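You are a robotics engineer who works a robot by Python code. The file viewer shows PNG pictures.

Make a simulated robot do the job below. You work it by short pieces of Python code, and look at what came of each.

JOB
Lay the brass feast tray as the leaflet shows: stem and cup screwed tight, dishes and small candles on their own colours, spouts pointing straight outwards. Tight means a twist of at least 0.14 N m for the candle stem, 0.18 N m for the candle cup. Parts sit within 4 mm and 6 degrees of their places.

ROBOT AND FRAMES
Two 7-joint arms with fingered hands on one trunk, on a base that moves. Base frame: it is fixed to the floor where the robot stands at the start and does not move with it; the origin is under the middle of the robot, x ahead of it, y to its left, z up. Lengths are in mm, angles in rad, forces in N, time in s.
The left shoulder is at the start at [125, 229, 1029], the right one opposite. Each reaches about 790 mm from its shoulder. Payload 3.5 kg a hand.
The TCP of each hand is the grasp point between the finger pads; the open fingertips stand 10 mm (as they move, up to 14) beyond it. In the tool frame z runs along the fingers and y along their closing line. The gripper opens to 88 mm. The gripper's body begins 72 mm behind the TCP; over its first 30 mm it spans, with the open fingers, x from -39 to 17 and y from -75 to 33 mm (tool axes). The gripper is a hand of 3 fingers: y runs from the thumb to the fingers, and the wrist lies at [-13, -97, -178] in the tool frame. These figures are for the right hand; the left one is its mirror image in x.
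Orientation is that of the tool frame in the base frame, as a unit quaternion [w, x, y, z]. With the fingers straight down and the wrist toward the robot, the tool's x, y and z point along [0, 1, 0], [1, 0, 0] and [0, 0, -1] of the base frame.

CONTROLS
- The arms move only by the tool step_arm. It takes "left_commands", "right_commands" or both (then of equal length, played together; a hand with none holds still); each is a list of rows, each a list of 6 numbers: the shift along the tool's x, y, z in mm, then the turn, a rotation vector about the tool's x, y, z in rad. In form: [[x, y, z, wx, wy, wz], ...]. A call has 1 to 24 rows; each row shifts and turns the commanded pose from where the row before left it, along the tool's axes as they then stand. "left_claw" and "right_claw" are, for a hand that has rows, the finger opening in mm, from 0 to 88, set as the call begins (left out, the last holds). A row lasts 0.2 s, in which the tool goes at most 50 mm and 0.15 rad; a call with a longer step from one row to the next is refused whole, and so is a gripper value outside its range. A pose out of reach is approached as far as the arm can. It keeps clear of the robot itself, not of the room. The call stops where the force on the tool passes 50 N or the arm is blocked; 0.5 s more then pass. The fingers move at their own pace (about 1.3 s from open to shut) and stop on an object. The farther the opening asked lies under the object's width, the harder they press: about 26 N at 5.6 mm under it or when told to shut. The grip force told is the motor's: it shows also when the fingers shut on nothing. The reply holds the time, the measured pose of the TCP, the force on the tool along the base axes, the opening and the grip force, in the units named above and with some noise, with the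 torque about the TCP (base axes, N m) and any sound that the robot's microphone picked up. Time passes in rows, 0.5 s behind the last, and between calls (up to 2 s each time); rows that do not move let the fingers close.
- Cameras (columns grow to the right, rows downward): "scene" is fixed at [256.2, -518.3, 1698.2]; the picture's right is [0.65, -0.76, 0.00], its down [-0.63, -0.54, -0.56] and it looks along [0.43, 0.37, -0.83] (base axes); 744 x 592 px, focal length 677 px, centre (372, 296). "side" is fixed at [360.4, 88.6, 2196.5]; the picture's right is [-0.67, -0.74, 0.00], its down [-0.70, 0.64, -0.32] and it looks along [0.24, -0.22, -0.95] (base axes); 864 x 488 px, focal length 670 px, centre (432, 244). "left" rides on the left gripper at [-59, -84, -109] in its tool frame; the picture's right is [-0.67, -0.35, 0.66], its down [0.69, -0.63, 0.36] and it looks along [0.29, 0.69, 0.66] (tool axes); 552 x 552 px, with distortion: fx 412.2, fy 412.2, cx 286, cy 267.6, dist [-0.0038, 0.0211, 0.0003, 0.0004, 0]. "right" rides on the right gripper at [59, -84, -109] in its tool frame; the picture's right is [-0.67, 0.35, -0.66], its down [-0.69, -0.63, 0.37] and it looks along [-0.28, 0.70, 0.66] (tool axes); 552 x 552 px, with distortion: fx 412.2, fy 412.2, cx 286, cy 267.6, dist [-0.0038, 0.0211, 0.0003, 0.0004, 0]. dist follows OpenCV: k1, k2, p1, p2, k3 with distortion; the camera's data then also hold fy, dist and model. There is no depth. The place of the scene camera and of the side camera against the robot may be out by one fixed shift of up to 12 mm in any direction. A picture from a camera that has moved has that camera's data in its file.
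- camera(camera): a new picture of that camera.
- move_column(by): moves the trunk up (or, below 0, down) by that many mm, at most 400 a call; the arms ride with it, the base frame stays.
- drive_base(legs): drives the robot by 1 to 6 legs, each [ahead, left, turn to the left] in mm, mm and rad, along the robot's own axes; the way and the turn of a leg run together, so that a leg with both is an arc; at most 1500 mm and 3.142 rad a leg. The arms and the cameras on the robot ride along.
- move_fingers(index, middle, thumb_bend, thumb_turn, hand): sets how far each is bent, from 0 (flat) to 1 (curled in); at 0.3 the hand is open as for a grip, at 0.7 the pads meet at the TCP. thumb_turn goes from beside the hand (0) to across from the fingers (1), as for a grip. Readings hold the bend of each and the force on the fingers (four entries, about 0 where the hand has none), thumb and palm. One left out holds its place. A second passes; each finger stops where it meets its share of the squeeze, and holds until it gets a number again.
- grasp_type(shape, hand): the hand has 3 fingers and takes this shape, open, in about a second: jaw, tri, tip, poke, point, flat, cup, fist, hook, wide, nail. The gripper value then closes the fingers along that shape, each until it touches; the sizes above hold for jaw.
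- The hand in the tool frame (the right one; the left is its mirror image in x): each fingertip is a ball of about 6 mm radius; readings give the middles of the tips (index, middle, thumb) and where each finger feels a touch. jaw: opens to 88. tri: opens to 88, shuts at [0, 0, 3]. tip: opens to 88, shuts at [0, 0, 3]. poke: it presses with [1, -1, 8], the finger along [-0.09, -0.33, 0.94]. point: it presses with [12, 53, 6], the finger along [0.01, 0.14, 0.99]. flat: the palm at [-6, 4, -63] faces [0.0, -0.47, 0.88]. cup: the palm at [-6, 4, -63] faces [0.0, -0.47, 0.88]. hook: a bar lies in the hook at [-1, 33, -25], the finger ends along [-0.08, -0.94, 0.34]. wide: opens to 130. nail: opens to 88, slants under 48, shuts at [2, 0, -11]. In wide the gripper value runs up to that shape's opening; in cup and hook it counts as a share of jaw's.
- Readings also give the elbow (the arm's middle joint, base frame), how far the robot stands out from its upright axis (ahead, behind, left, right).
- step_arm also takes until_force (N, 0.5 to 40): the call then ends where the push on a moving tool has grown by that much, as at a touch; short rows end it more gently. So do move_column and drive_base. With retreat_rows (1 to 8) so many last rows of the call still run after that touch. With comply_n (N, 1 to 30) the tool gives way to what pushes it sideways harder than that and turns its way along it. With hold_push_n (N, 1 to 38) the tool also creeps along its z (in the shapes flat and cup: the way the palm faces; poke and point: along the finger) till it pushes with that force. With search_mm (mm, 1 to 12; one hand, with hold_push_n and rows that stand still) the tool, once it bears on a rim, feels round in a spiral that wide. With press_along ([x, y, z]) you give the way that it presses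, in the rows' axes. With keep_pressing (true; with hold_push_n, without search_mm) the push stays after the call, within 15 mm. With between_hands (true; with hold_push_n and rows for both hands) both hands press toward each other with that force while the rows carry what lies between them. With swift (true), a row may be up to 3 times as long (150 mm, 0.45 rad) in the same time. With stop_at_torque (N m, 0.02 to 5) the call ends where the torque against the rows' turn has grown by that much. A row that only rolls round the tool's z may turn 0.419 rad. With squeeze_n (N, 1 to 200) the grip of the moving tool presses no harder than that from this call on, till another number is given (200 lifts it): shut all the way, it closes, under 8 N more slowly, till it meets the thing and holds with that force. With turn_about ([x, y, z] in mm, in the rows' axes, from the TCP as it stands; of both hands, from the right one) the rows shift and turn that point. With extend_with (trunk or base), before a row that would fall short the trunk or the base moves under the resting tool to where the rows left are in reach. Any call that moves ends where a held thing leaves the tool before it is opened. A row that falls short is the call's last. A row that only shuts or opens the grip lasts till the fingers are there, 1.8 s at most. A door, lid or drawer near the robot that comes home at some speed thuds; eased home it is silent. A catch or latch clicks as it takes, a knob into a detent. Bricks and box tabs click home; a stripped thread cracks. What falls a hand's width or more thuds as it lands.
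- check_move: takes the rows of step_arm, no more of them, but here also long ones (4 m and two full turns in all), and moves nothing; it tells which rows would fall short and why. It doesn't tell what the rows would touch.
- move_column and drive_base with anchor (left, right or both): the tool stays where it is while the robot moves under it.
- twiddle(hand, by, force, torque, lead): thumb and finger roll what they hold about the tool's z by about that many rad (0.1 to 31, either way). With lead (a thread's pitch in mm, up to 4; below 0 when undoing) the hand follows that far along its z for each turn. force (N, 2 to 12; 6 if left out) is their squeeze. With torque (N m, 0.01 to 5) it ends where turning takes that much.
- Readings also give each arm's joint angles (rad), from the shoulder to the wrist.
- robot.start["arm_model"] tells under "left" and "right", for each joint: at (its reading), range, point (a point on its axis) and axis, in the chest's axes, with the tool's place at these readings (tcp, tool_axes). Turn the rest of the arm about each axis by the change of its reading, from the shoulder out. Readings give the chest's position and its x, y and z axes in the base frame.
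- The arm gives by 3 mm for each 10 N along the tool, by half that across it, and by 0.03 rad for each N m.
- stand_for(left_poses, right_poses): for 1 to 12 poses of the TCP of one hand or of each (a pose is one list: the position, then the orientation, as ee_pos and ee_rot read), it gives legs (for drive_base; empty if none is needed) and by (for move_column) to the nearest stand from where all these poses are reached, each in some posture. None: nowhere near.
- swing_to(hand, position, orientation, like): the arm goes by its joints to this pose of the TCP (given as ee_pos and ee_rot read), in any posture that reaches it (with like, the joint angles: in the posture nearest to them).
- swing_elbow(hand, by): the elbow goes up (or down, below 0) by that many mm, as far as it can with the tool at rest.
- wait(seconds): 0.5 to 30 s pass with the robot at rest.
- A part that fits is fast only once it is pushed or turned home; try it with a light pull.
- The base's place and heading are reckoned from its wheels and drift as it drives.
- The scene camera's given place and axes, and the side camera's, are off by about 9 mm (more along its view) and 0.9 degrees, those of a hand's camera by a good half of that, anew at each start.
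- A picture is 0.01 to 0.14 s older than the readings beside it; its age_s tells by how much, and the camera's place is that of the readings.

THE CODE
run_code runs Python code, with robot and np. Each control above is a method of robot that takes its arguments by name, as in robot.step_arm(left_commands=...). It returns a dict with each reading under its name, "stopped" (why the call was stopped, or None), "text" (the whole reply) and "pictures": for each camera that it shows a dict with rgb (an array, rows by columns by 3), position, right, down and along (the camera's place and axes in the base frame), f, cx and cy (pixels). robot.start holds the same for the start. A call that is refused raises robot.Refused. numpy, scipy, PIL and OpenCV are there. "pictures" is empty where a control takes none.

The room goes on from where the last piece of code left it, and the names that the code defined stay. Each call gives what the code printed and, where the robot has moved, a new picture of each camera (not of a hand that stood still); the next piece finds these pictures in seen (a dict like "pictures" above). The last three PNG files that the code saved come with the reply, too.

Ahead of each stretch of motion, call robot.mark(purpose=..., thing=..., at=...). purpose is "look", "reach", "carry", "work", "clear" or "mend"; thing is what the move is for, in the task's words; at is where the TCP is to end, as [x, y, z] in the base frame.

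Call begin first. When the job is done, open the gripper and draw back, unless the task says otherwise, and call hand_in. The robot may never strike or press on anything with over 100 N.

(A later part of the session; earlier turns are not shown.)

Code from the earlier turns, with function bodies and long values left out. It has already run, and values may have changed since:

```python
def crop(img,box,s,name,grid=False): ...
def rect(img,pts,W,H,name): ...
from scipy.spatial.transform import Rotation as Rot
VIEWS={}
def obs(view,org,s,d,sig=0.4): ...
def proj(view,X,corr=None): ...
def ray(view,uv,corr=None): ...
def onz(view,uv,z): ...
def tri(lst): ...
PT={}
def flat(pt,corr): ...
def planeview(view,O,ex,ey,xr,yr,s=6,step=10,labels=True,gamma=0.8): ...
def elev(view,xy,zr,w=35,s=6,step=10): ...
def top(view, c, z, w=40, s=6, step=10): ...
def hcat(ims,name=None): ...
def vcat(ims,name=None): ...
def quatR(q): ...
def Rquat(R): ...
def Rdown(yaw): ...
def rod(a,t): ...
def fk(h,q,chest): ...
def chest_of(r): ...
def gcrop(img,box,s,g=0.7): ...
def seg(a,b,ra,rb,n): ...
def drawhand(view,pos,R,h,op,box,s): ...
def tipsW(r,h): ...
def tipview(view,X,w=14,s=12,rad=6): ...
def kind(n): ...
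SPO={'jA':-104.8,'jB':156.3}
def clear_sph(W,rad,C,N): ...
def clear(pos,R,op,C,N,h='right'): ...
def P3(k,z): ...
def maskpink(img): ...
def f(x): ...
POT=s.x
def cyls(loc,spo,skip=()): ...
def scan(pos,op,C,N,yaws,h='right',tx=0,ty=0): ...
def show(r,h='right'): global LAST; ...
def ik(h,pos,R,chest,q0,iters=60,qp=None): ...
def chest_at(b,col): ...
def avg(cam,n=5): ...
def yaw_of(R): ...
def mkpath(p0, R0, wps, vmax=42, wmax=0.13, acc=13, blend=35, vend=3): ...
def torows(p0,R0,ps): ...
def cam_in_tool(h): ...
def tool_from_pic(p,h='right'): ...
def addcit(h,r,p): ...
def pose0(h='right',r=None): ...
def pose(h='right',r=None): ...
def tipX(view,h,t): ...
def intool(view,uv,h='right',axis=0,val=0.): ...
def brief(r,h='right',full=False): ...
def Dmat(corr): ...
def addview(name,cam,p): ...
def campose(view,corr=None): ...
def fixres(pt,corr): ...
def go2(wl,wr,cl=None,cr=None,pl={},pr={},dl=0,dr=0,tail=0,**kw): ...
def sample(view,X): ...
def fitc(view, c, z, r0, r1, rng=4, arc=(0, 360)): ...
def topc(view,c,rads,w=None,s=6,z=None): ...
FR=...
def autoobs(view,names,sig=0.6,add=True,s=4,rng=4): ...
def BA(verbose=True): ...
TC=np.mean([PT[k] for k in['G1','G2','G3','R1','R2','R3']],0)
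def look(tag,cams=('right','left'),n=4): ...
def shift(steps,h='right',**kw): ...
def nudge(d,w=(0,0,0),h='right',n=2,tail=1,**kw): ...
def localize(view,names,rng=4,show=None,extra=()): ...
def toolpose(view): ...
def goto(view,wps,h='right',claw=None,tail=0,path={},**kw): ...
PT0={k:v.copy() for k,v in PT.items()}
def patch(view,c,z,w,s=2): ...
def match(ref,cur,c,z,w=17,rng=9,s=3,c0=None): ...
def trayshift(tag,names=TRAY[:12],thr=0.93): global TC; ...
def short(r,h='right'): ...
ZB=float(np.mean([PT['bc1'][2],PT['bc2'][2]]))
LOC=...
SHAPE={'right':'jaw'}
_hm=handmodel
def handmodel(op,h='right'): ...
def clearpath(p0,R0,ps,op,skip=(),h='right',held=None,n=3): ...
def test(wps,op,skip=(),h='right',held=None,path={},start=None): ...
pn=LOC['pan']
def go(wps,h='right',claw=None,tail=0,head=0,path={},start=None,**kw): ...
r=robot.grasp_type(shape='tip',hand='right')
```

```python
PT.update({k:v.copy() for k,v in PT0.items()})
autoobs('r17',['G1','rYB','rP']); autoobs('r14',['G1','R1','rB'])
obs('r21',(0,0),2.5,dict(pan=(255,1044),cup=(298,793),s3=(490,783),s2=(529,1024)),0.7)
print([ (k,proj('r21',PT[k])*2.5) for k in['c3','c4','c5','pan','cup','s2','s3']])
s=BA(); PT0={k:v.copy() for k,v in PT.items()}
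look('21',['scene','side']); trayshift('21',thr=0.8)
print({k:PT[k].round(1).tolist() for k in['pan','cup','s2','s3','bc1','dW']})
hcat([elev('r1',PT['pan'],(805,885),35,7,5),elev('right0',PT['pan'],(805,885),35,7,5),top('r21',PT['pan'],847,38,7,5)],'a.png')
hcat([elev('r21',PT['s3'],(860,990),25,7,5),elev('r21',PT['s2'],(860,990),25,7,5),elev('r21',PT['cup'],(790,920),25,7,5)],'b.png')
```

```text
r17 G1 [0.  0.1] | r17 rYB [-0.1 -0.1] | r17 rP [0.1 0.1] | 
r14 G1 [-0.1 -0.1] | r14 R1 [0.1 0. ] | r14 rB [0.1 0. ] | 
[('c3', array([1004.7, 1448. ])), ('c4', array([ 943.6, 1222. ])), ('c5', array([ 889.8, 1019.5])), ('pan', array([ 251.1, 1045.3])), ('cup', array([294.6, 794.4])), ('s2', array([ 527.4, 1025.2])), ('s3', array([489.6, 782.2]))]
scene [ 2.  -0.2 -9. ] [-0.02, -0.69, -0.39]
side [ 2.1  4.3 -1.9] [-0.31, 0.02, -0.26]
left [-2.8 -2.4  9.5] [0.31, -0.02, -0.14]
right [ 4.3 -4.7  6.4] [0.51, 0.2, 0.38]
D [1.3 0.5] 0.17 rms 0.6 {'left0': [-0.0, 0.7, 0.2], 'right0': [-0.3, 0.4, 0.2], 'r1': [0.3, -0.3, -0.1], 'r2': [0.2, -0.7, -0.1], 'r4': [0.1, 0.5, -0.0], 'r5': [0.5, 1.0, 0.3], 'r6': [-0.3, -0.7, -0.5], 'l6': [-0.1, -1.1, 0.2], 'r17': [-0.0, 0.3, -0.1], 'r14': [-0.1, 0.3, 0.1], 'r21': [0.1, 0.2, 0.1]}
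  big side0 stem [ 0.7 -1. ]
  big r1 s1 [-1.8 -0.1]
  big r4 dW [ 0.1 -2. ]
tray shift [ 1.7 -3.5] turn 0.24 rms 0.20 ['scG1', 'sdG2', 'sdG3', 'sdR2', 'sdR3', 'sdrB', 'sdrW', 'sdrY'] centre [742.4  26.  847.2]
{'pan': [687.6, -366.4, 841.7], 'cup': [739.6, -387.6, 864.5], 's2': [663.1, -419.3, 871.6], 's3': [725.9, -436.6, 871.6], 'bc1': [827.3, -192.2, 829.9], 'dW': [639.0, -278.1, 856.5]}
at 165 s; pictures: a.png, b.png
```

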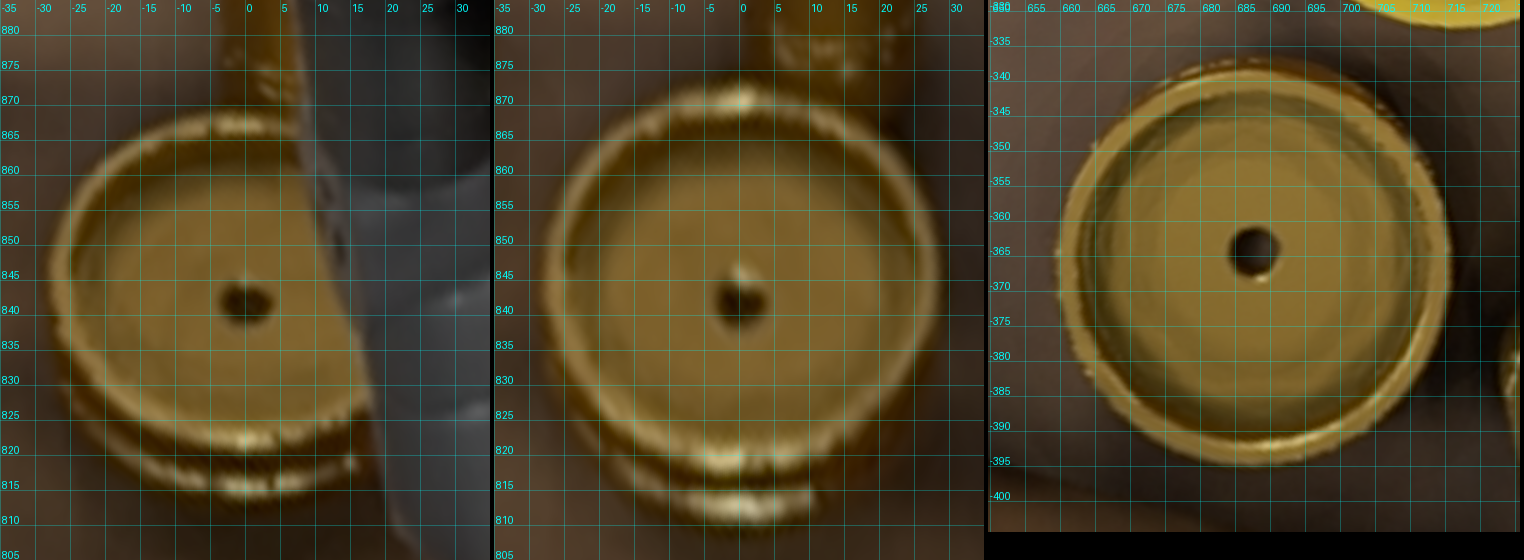

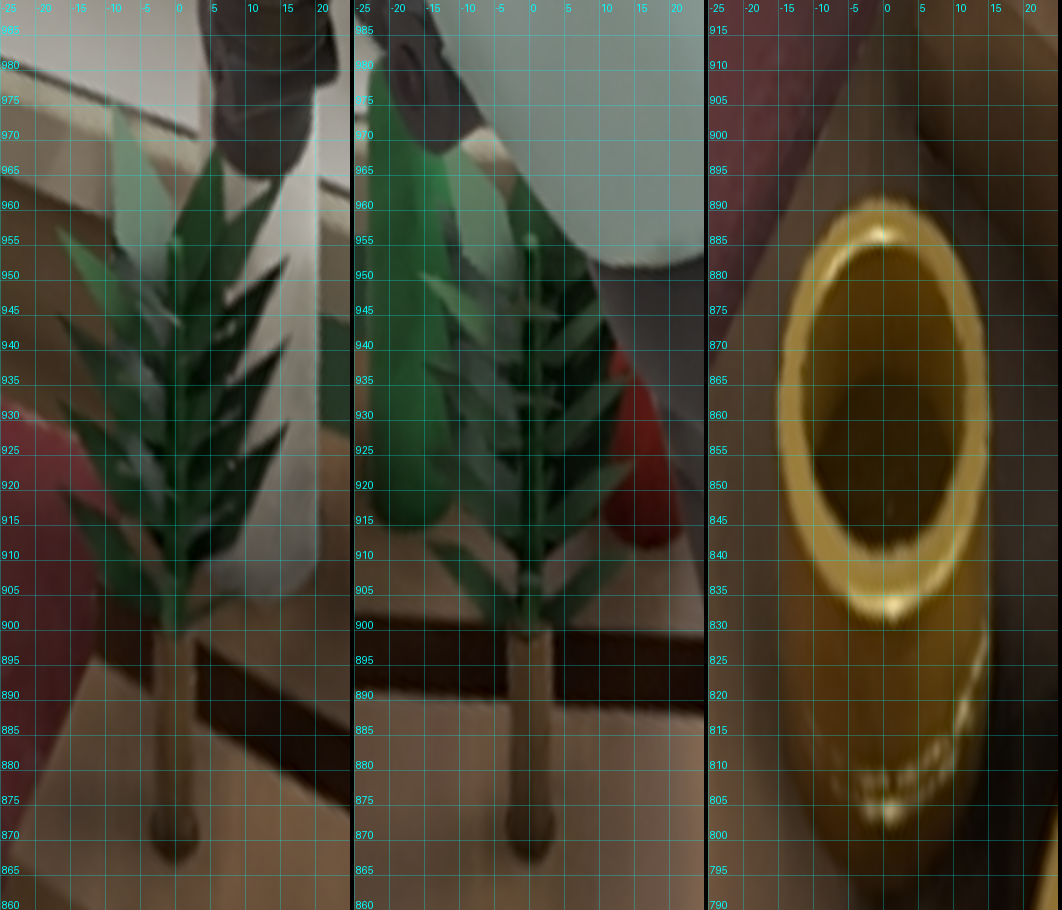

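```python
for n in LOC:
    if n!='stem': LOC[n]=np.array([PT[n][0],PT[n][1],830.])
LOC['stem']=np.r_[TC[:2],841.]
OFF={'tip':np.array([-1.0,0.4,0]),'jaw':np.array([-2.7,0.4,0])}
Rg=Rdown(-59); tg=np.r_[PT['pan'][:2],0]-Rg@OFF['tip']
r=go([(tg+[0,0,878],Rg)],claw=66,start=toolpose('r21'),path=dict(vmax=25,acc=8,vend=1.5),tail=1)
look('22',['right']); im=localize('r22',['pan','cup']); print(toolpose('r22')[0],tg)
hcat([gcrop(VIEWS['r22']['rgb'],(60,150,460,552),2.5,0.8),im],'a.png')
```

```text
right t 167.6 pos [ 687.4 -364.9  877.8] yaw -59.4 tilt [-0.1 -0.2] F [0.2, 0.7, -0.1] T [0.01, 0.02, 0.0] open 66.6 grip 0.0 stopped: None
   tips [[0.3, 38.7, 3.2], [-8.2, -2.6, -39.7], [-0.2, -39.4, 3.4]] ff [0.1, 0.1, 0.0, 0.0, 0.1, 0.1] q [0.34, 1.67, -1.04, 1.67, 0.99, -0.99, 2.22] elbow [419.5, -317.3, 1257.2]
   > left_still pressing with: 9
   > left_touch: [-, -, [-2.9, -11.1, 9.9]]
   > right joints allow a turn about the tool's z of: [1.047, -2.443]
loc r22 [-0.6 -0.8 -0.6] [-0.01, 0.05, 0.03] res px [0.8 0.8]
[ 686.8 -365.7  877.2] [ 688.3 -365.5    0. ]
at 168 s; pictures: scene, right, side, a.png
```

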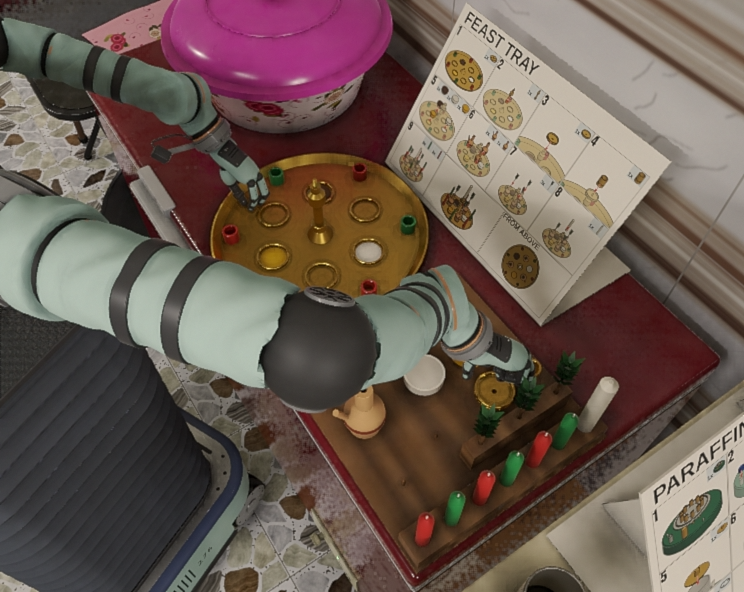

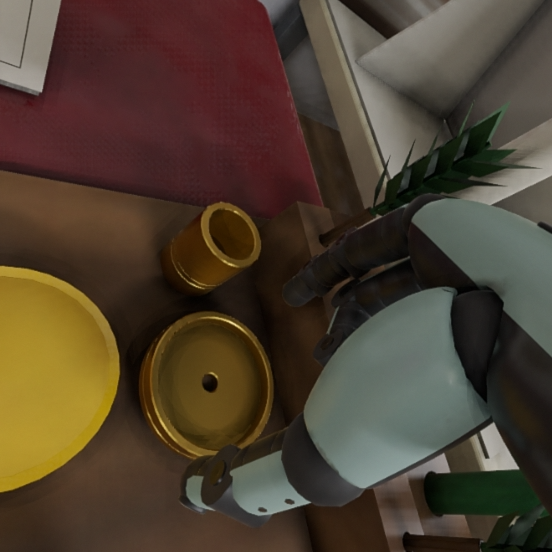

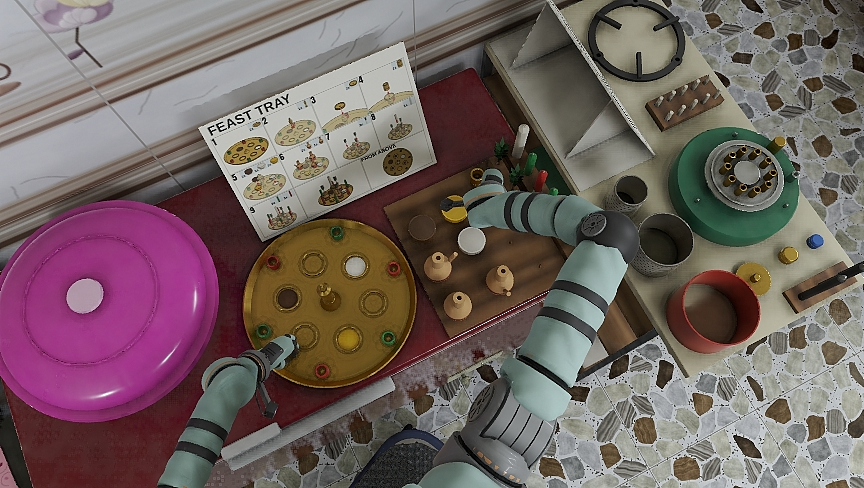

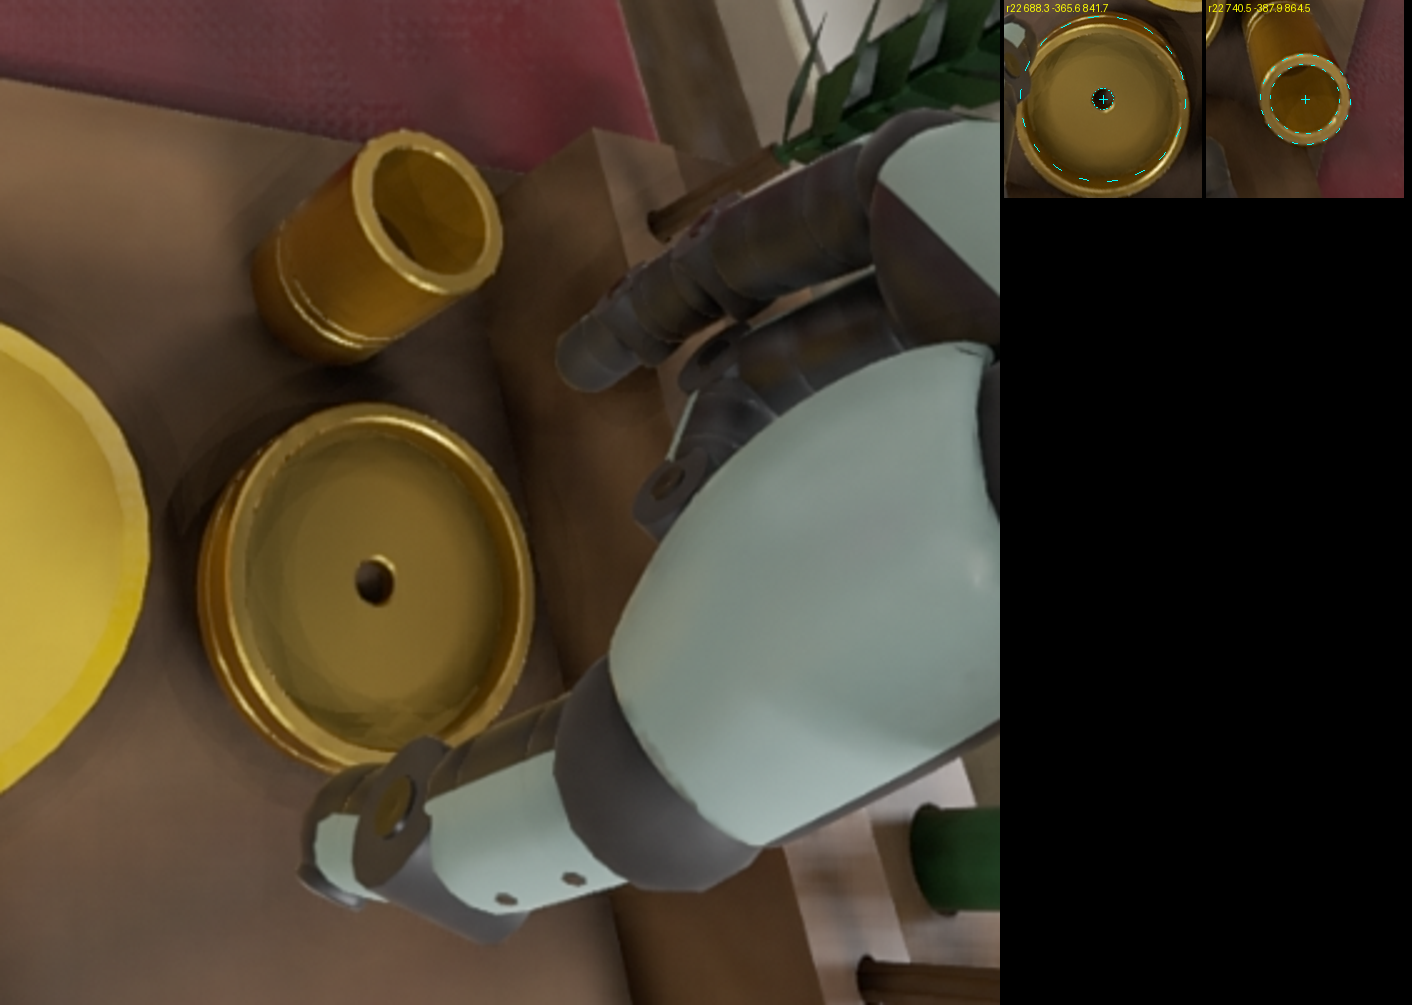

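```python
r=go([(tg+[0,0,866],Rg,5),(tg+[0,0,846],None)],claw=62,start=toolpose('r22'),path=dict(vmax=6,acc=4,vend=1.5),until_force=4)
look('23',['right']); im=localize('r23',['pan','cup']); print(toolpose('r23')[0],tg)
hcat([gcrop(VIEWS['r23']['rgb'],(60,150,460,552),2.5,0.8),im],'a.png')
```

```text
right t 169.6 pos [ 689.6 -365.5  846.3] yaw -58.8 tilt [-0.1 -0. ] F [-0.7, -0.4, 0.1] T [0.02, 0.0, -0.03] open 65.7 grip 0.0 stopped: None
   tips [[0.1, 36.5, 4.6], [-8.2, -2.6, -39.7], [-0.3, -37.9, 2.3]] ff [0.0, 0.1, 0.0, 0.0, 0.0, 0.0] q [0.33, 1.58, -1.05, 1.58, 0.93, -0.96, 2.21] elbow [426.6, -312.6, 1228.5]
   > left_still pressing with: 9
   > left_touch: [-, -, [-3.1, -11.5, 10.0]]
   > right joints allow a turn about the tool's z of: [1.047, -2.094]
loc r23 [ 0.5 -1.6 -0. ] [-0.02, 0.04, 0.06] res px [1.1 1. ]
[ 690.2 -367.2  846.4] [ 688.3 -365.5    0. ]
at 170 s; pictures: scene, right, side, a.png
```

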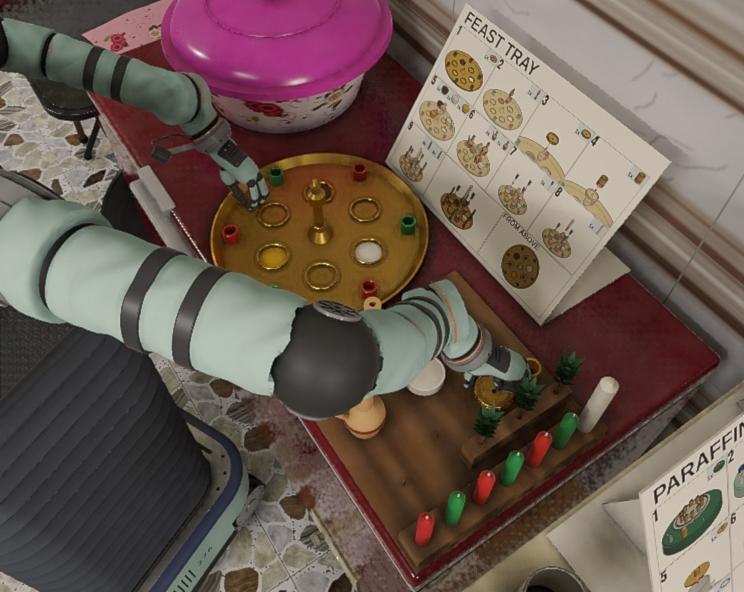

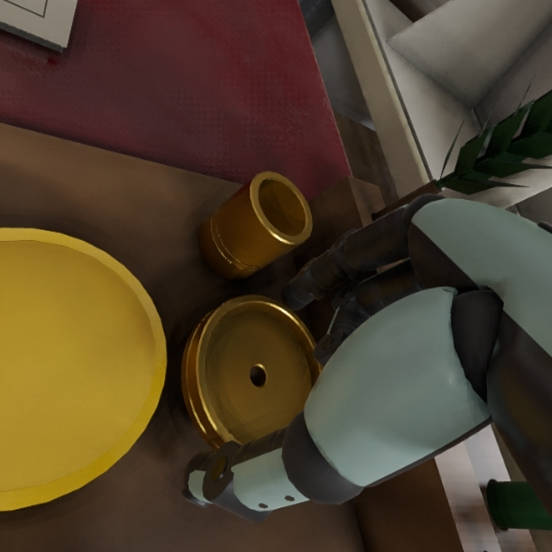

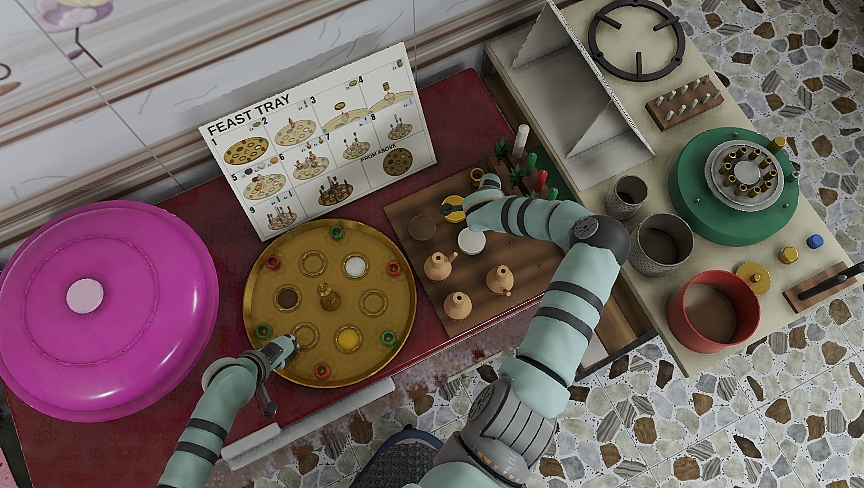

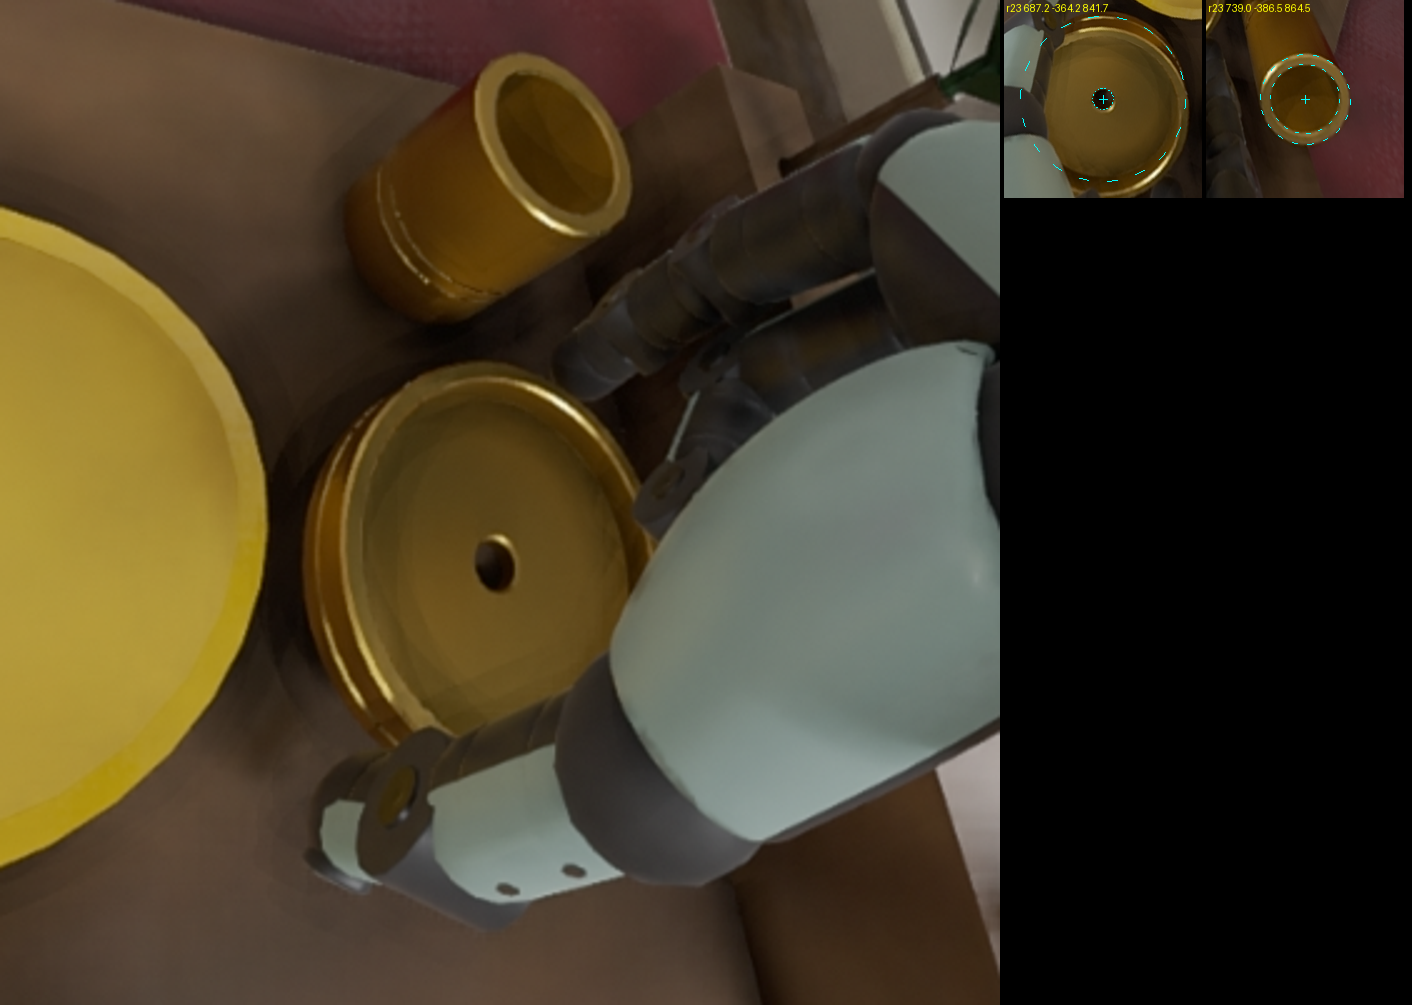

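```python
r=robot.step_arm(right_commands=[[0,-1.5,0,0,0,0]],right_claw=0,squeeze_n=10); brief(r)
look('24',['right'])
gcrop(VIEWS['r24']['rgb'],(120,220,420,520),3,0.8).save('a.png')
```

```text
right t 170.3 pos [ 689.2 -364.5  846.7] yaw -58.7 tilt [-0.1 -0.1] F [1.3, -0.1, -0.7] T [-0.02, -0.01, -0.04] open 56.7 grip 0.0 stopped: None
   tips [[0.6, 32.3, 4.3], [-8.2, -2.6, -39.7], [0.6, -33.4, 2.6]] ff [0.4, 0.0, 0.1, 0.0, 0.1, 0.0] q [0.33, 1.58, -1.05, 1.59, 0.92, -0.97, 2.22] elbow [424.2, -313.3, 1230.3]
   > left_still pressing with: 9
   > left_touch: [[-8.3, 8.1, 10.1], -, [-3.2, -11.1, 10.0]]
   > right_touch: [[0.6, 26.5, 3.4], -, -]
   > right joints allow a turn about the tool's z of: [1.047, -2.269]
at 170 s; pictures: scene, right, side, a.png
```

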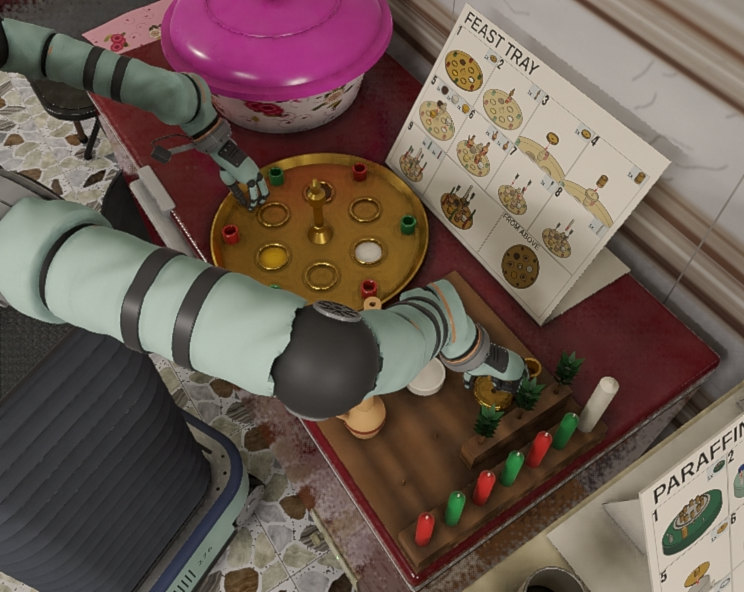

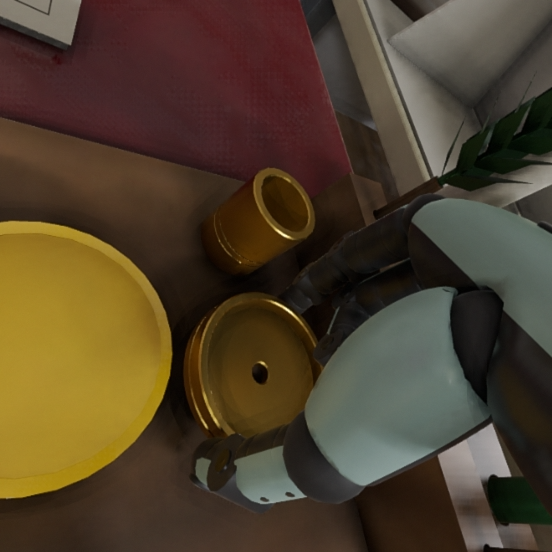

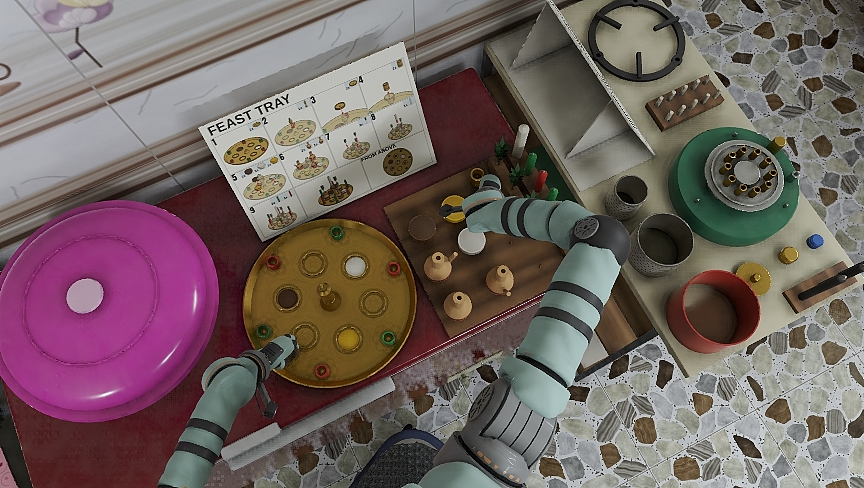

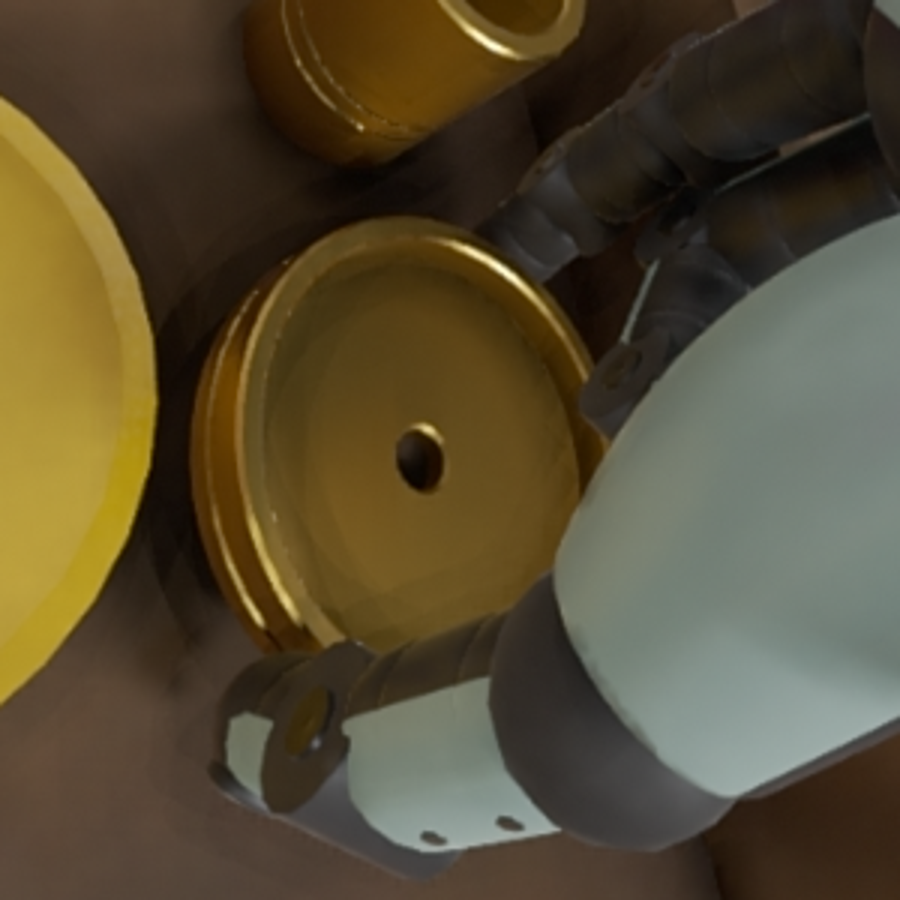

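```python
r=robot.step_arm(right_commands=[[0]*6]*3,right_claw=0); brief(r)
look('24',['right'])
gcrop(VIEWS['r24']['rgb'],(120,220,420,520),3,0.8).save('a.png')
```

```text
right t 171.3 pos [ 689.1 -364.3  846.8] yaw -58.7 tilt [-0.1 -0.1] F [-0.9, -0.7, -0.8] T [0.0, -0.01, 0.02] open 49.1 grip 9.9 stopped: None
   tips [[-0.4, 28.6, 4.2], [-7.5, -3.7, -44.8], [-0.7, -32.0, 3.1]] ff [9.8, 0.0, 0.0, 0.0, 9.8, 0.0] q [0.33, 1.58, -1.05, 1.59, 0.92, -0.97, 2.22] elbow [423.5, -311.9, 1231.3]
   > left_mean force: [1.71, -1.07, 8.65]
   > left_still pressing with: 9
   > left_touch: [[-8.2, 7.8, 10.1], -, [-2.9, -11.2, 10.6]]
   > right_mean force: [0.0, -0.15, 0.1]
   > right_touch: [[0.5, 25.6, 3.3], -, [0.0, -27.7, 3.1]]
   > right joints allow a turn about the tool's z of: [1.047, -2.269]
at 171 s; pictures: scene, right, side, a.png
```

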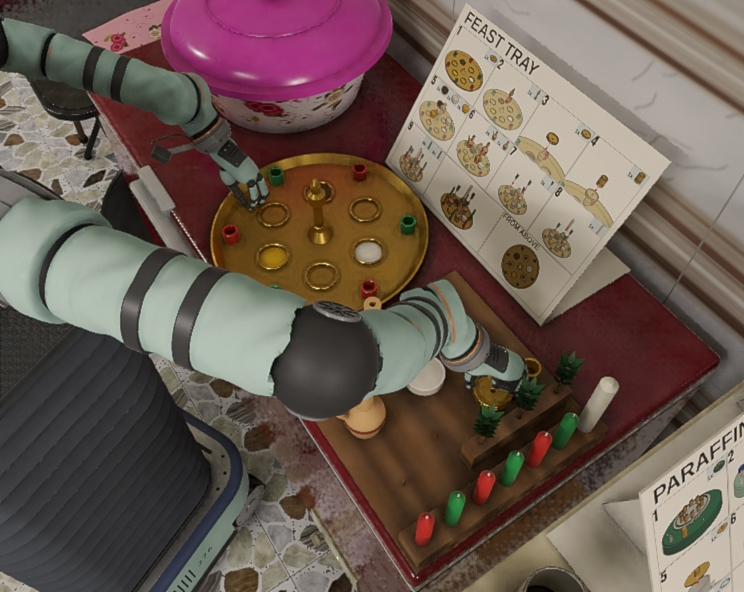

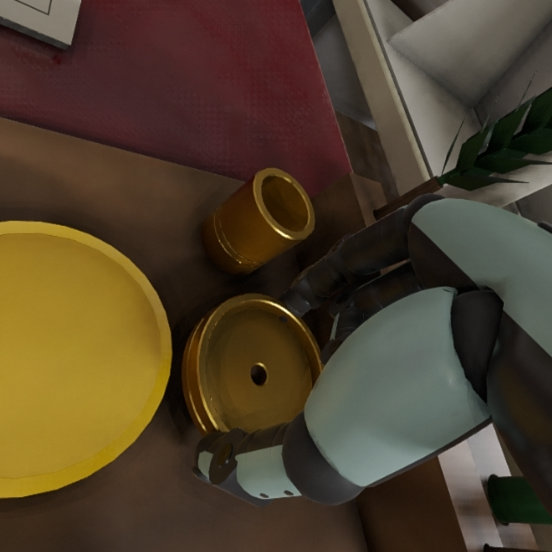

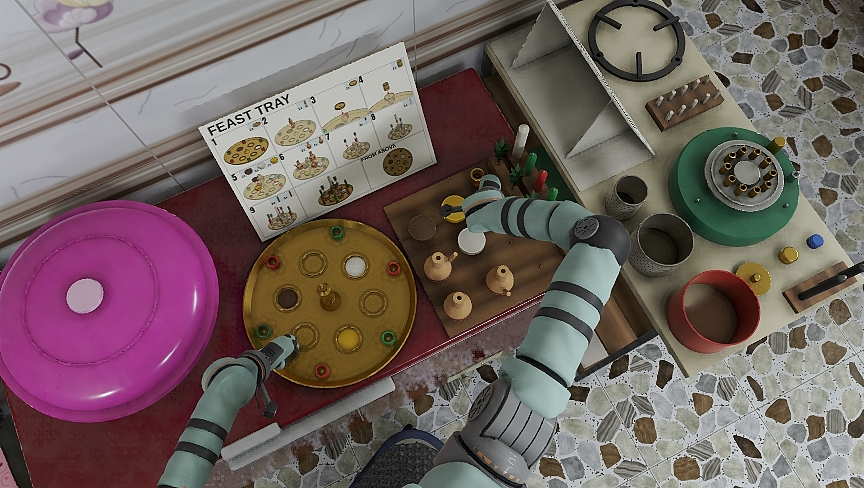

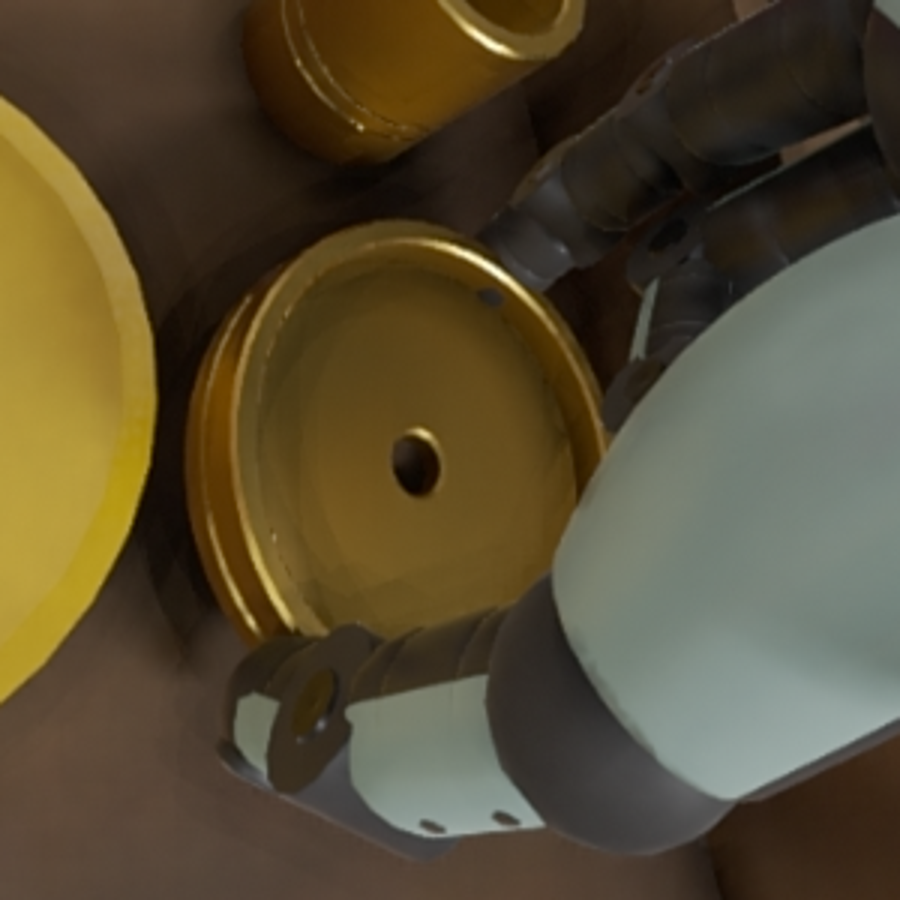

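```python
def fitcr(view,c,z,r0,r1,arc=(0,360),rng=2):
    c=fitc(view,c,z,r0,r1,rng,arc); th=np.radians(np.linspace(arc[0],arc[1],72,endpoint=False)); rr=np.arange(r0,r1,0.1)
    ring=np.stack([rr[:,None]*np.cos(th),rr[:,None]*np.sin(th),0*rr[:,None]*th],-1)
    g=np.diff(np.sqrt(sample(view,ring+c)+5).mean((1,2))); g=np.convolve(g,np.ones(3)/3,'same')
    return c,rr[g.argmax()]+.05,rr[g.argmin()]+.05
FR['c']=(9,17,[11.5,15])
localize('r24',['cup'])
print('r21',fitcr('r21',PT['pan'],846.3,23,31)); cpan,ra,rb=fitcr('r24',PT['pan']+[-.5,1,0],846.3,23,31,arc=(-75,110)); print('r24',cpan,ra,rb)
p24,R24=toolpose('r24'); PANT=R24.T@(cpan-p24); PANN=R24.T@np.array([0,0,1.]); print(PANT,PANN)
topc('r24',cpan,[3.6,25,28],s=8).save('b.png')
robot.mark(purpose="carry",thing="drip pan",at=[float(TC[0]),float(TC[1]),960])
Rt=Rdown(10)@Rot.align_vectors([[0,0,-1]],[PANN])[0].as_matrix(); tg=np.r_[TC[:2],982.]-Rt@PANT
held=np.array([[22*np.cos(a),22*np.sin(a),4,7] for a in np.arange(0,6.28,.5)]+[[0,0,10,8]])
wps=[([p24[0]-2,p24[1]+3,985],None,45),(tg+[0,-25,28],Rt,35),(tg,None)]
test(wps,50,skip=['pan'],held=held)
```

```text
loc r24 [-0.3  0.2 -0.3] [0.01, 0.01, -0.0] res px [0.]
r21 (array([ 687.5, -366.7,  846.3]), np.float64(25.15000000000003), np.float64(28.150000000000073))
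r24 [ 686.3 -364.9  846.3] 25.15000000000003 28.350000000000076
[-2.5 -0.6  0.3] [-0. -0. -1.]
17 rows; clear (np.float64(8.2), 'stem', 'held', 'row', 16)
every row is in reach
right fingertips at the last pose, as now bent (base frame): [[773.0, 35.0, 978.0], [743.0, 21.0, 1028.0], [713.0, 24.0, 979.0]]
at 171 s; pictures: scene, side, b.png
```

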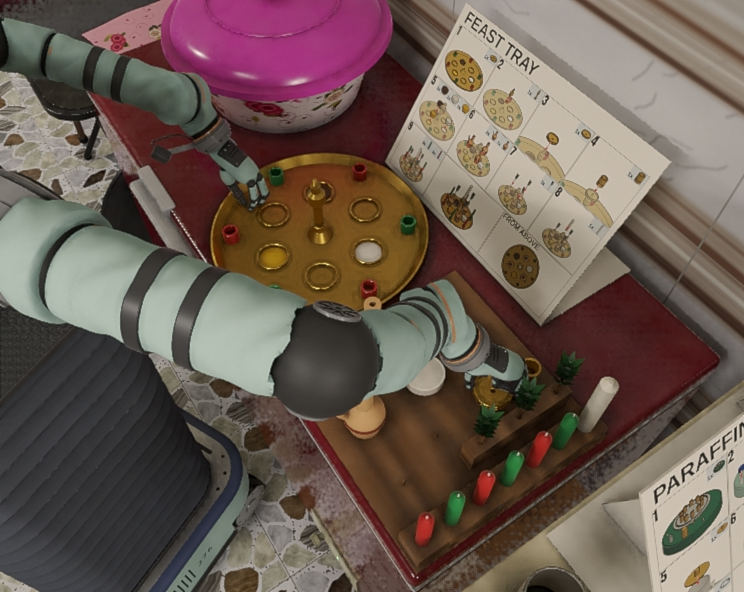

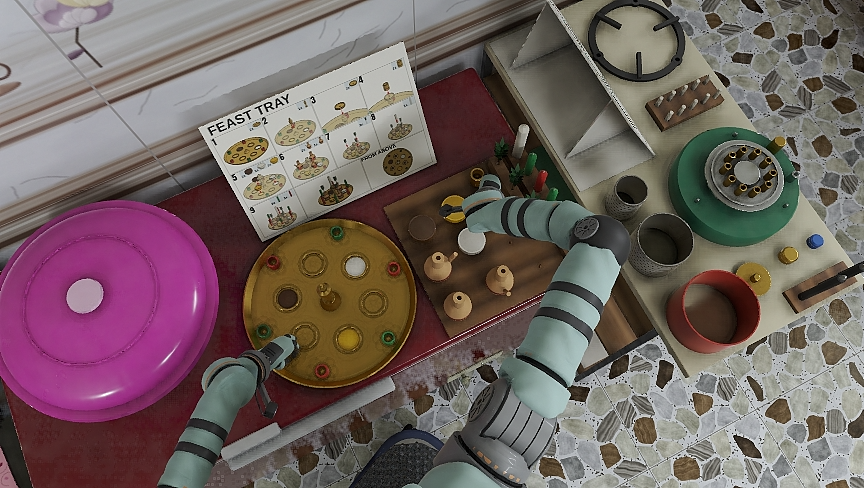

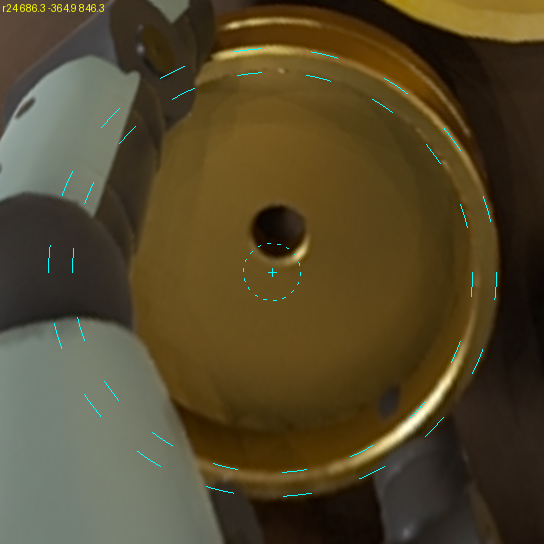

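```python
wps=[([p24[0]-2,p24[1]+3,985],None,45),(tg+[0,-25,30],Rt,35),(tg+[0,0,3],None)]
r=go(wps,start=(p24,R24),path=dict(vmax=40,acc=10,vend=1.5),tail=1)
look('25',['right','scene','side']); trayshift('25',thr=0.8); im=localize('r25',['G1','R1','rB']); p,R=toolpose('r25'); c=p+R@PANT; print(p,c,R@PANN)
c2,ra,rb=fitcr('r25',c,c[2],23,31,arc=(-5,180)); print(c2,ra,rb)
hcat([topc('r25',c,[3.6,25,28],s=8),elev('r25',TC,(850,1030),35,5,10),im],'a.png')
```

```text
right t 175.6 pos [744.   28.7 986.3] yaw 9.7 tilt [ 0.3 -0.1] F [-0.3, 0.1, -1.2] T [0.0, 0.0, -0.01] open 47.2 grip 10.1 stopped: None
   tips [[0.7, 29.6, 2.0], [-8.3, -1.9, -50.8], [-0.1, -31.4, 1.8]] ff [9.9, 0.0, 0.0, 0.0, 9.8, 0.1] q [0.8, 1.26, -0.92, 2.17, 1.13, -1.42, 1.6] elbow [522.9, -256.4, 1193.6]
   > left_still pressing with: 9
   > left_touch: [[-9.2, 6.3, 10.0], -, [-2.8, -10.9, 10.2]]
   > right_touch: [[0.5, 25.9, 4.0], -, [-0.1, -28.0, 2.2]]
   > right joints allow a turn about the tool's z of: [0.873, -5.236]
tray shift [ 1.7 -3.4] turn 0.28 rms 0.16 ['scG2', 'sdG3', 'sdR3', 'sdrB', 'sdrY'] centre [742.3  26.2 847.2]
loc r25 [-0.7 -0.  -0.1] [-0.0, 0.03, 0.01] res px [0.2 0.2 0.3]
[743.3  28.7 986.2] [743.1  26.1 985.9] [-0. -0.  1.]
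[742.1  25.9 985.9] 25.950000000000042 27.050000000000058
at 176 s; pictures: scene, right, side, a.png
```

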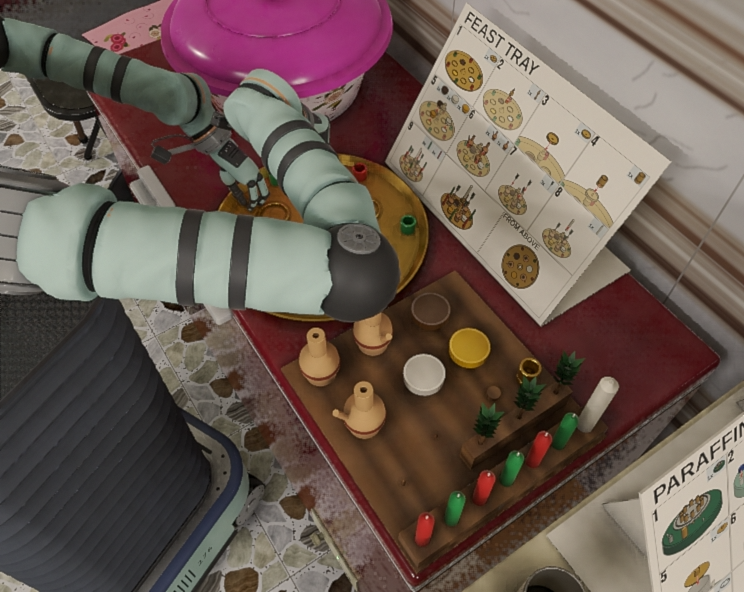

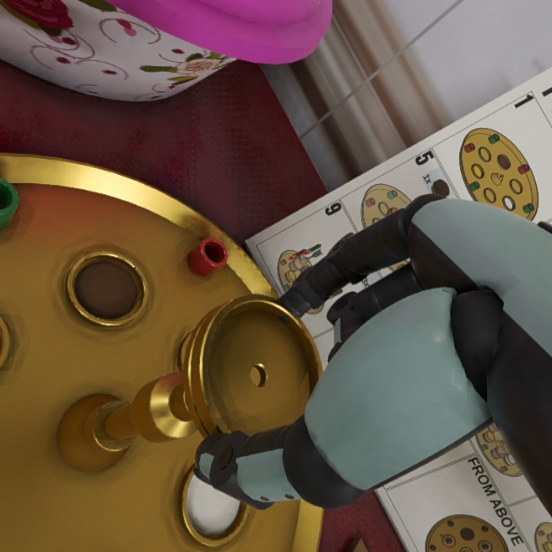

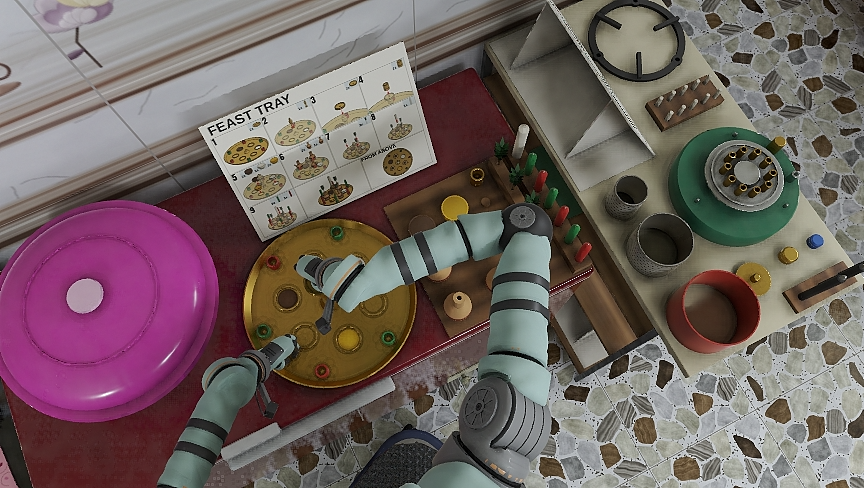

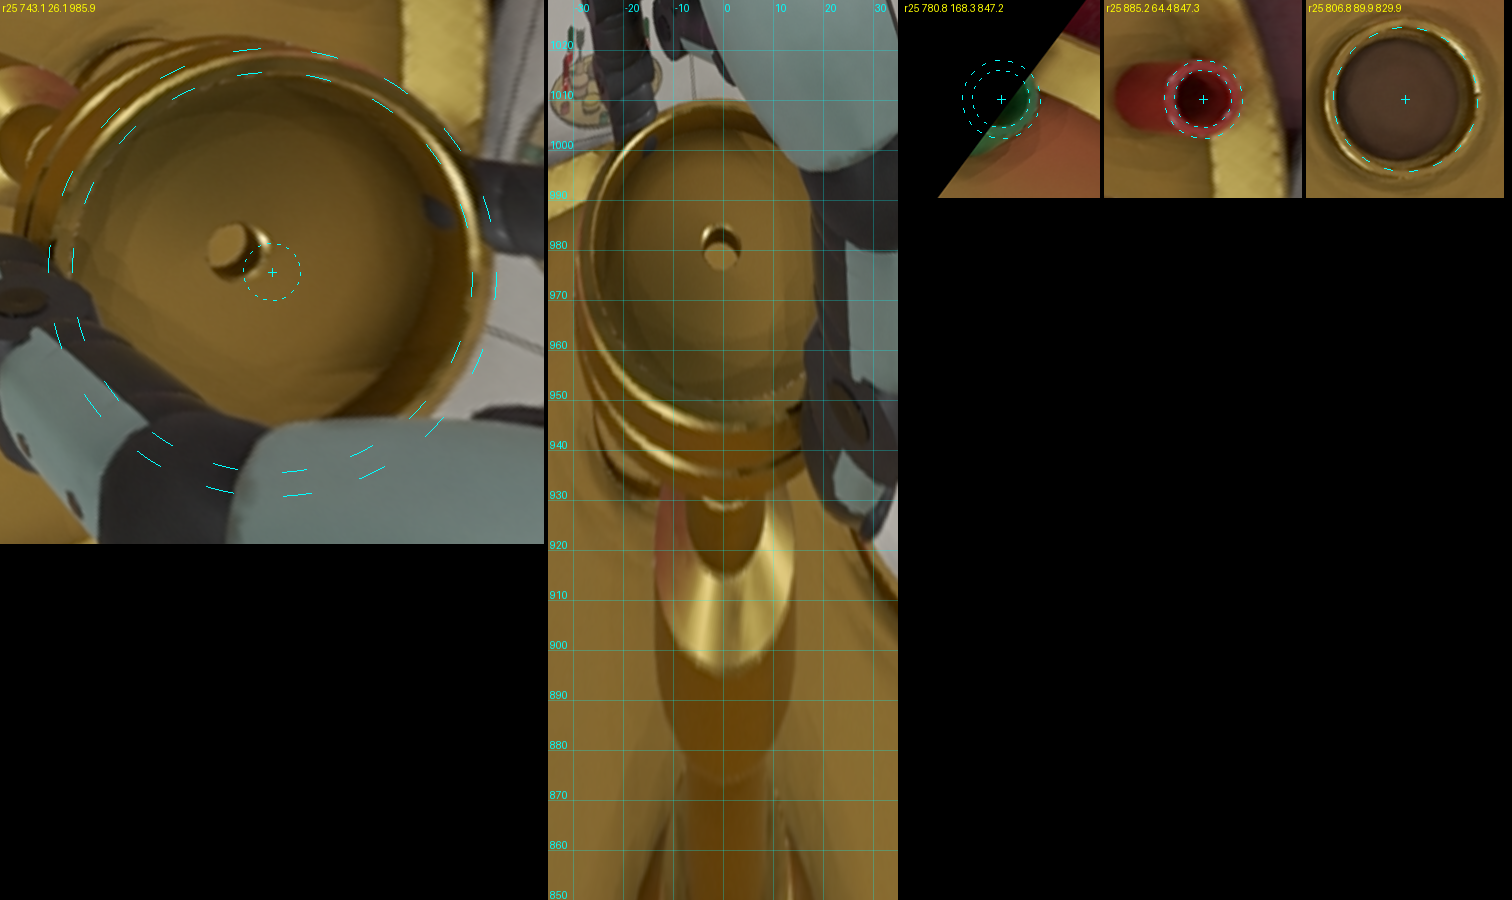

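```python
r=go([(p+[0,-0.4,-19],None)],start=(p,R),path=dict(vmax=6,acc=4,vend=1.5),until_force=2.5)
look('26',['right']); im=localize('r26',['R1','rB','rW']); p,R=toolpose('r26'); c=p+R@PANT; print(p,c)
hcat([topc('r26',c+[0,0,-5.3],[3.6],w=14,s=20),elev('r26',TC,(890,1000),35,8,5),im],'a.png')
```

```text
right t 177.1 pos [743.9  29.4 967.1] yaw 9.7 tilt [ 0.4 -0. ] F [-0.1, 0.1, -0.5] T [0.01, 0.03, 0.03] open 47.2 grip 10.4 stopped: None
   tips [[0.7, 29.6, 2.0], [-8.3, -1.9, -50.8], [-0.1, -31.4, 1.8]] ff [9.9, 0.0, 0.0, 0.1, 9.8, 0.0] q [0.77, 1.24, -0.94, 2.14, 1.07, -1.4, 1.59] elbow [523.4, -251.5, 1181.6]
   > left_still pressing with: 9
   > left_touch: [[-8.1, 8.9, 10.0], -, [-2.5, -11.2, 10.5]]
   > right_touch: [[-0.1, 25.5, 3.5], -, [0.7, -28.0, 1.9]]
   > right joints allow a turn about the tool's z of: [0.873, -5.061]
loc r26 [-1.  -0.1  0.5] [0.03, 0.01, -0.09] res px [0.3 0.6 0.7]
[742.8  29.2 967.5] [742.7  26.7 967.2]
at 177 s; pictures: scene, right, left, side, a.png
```

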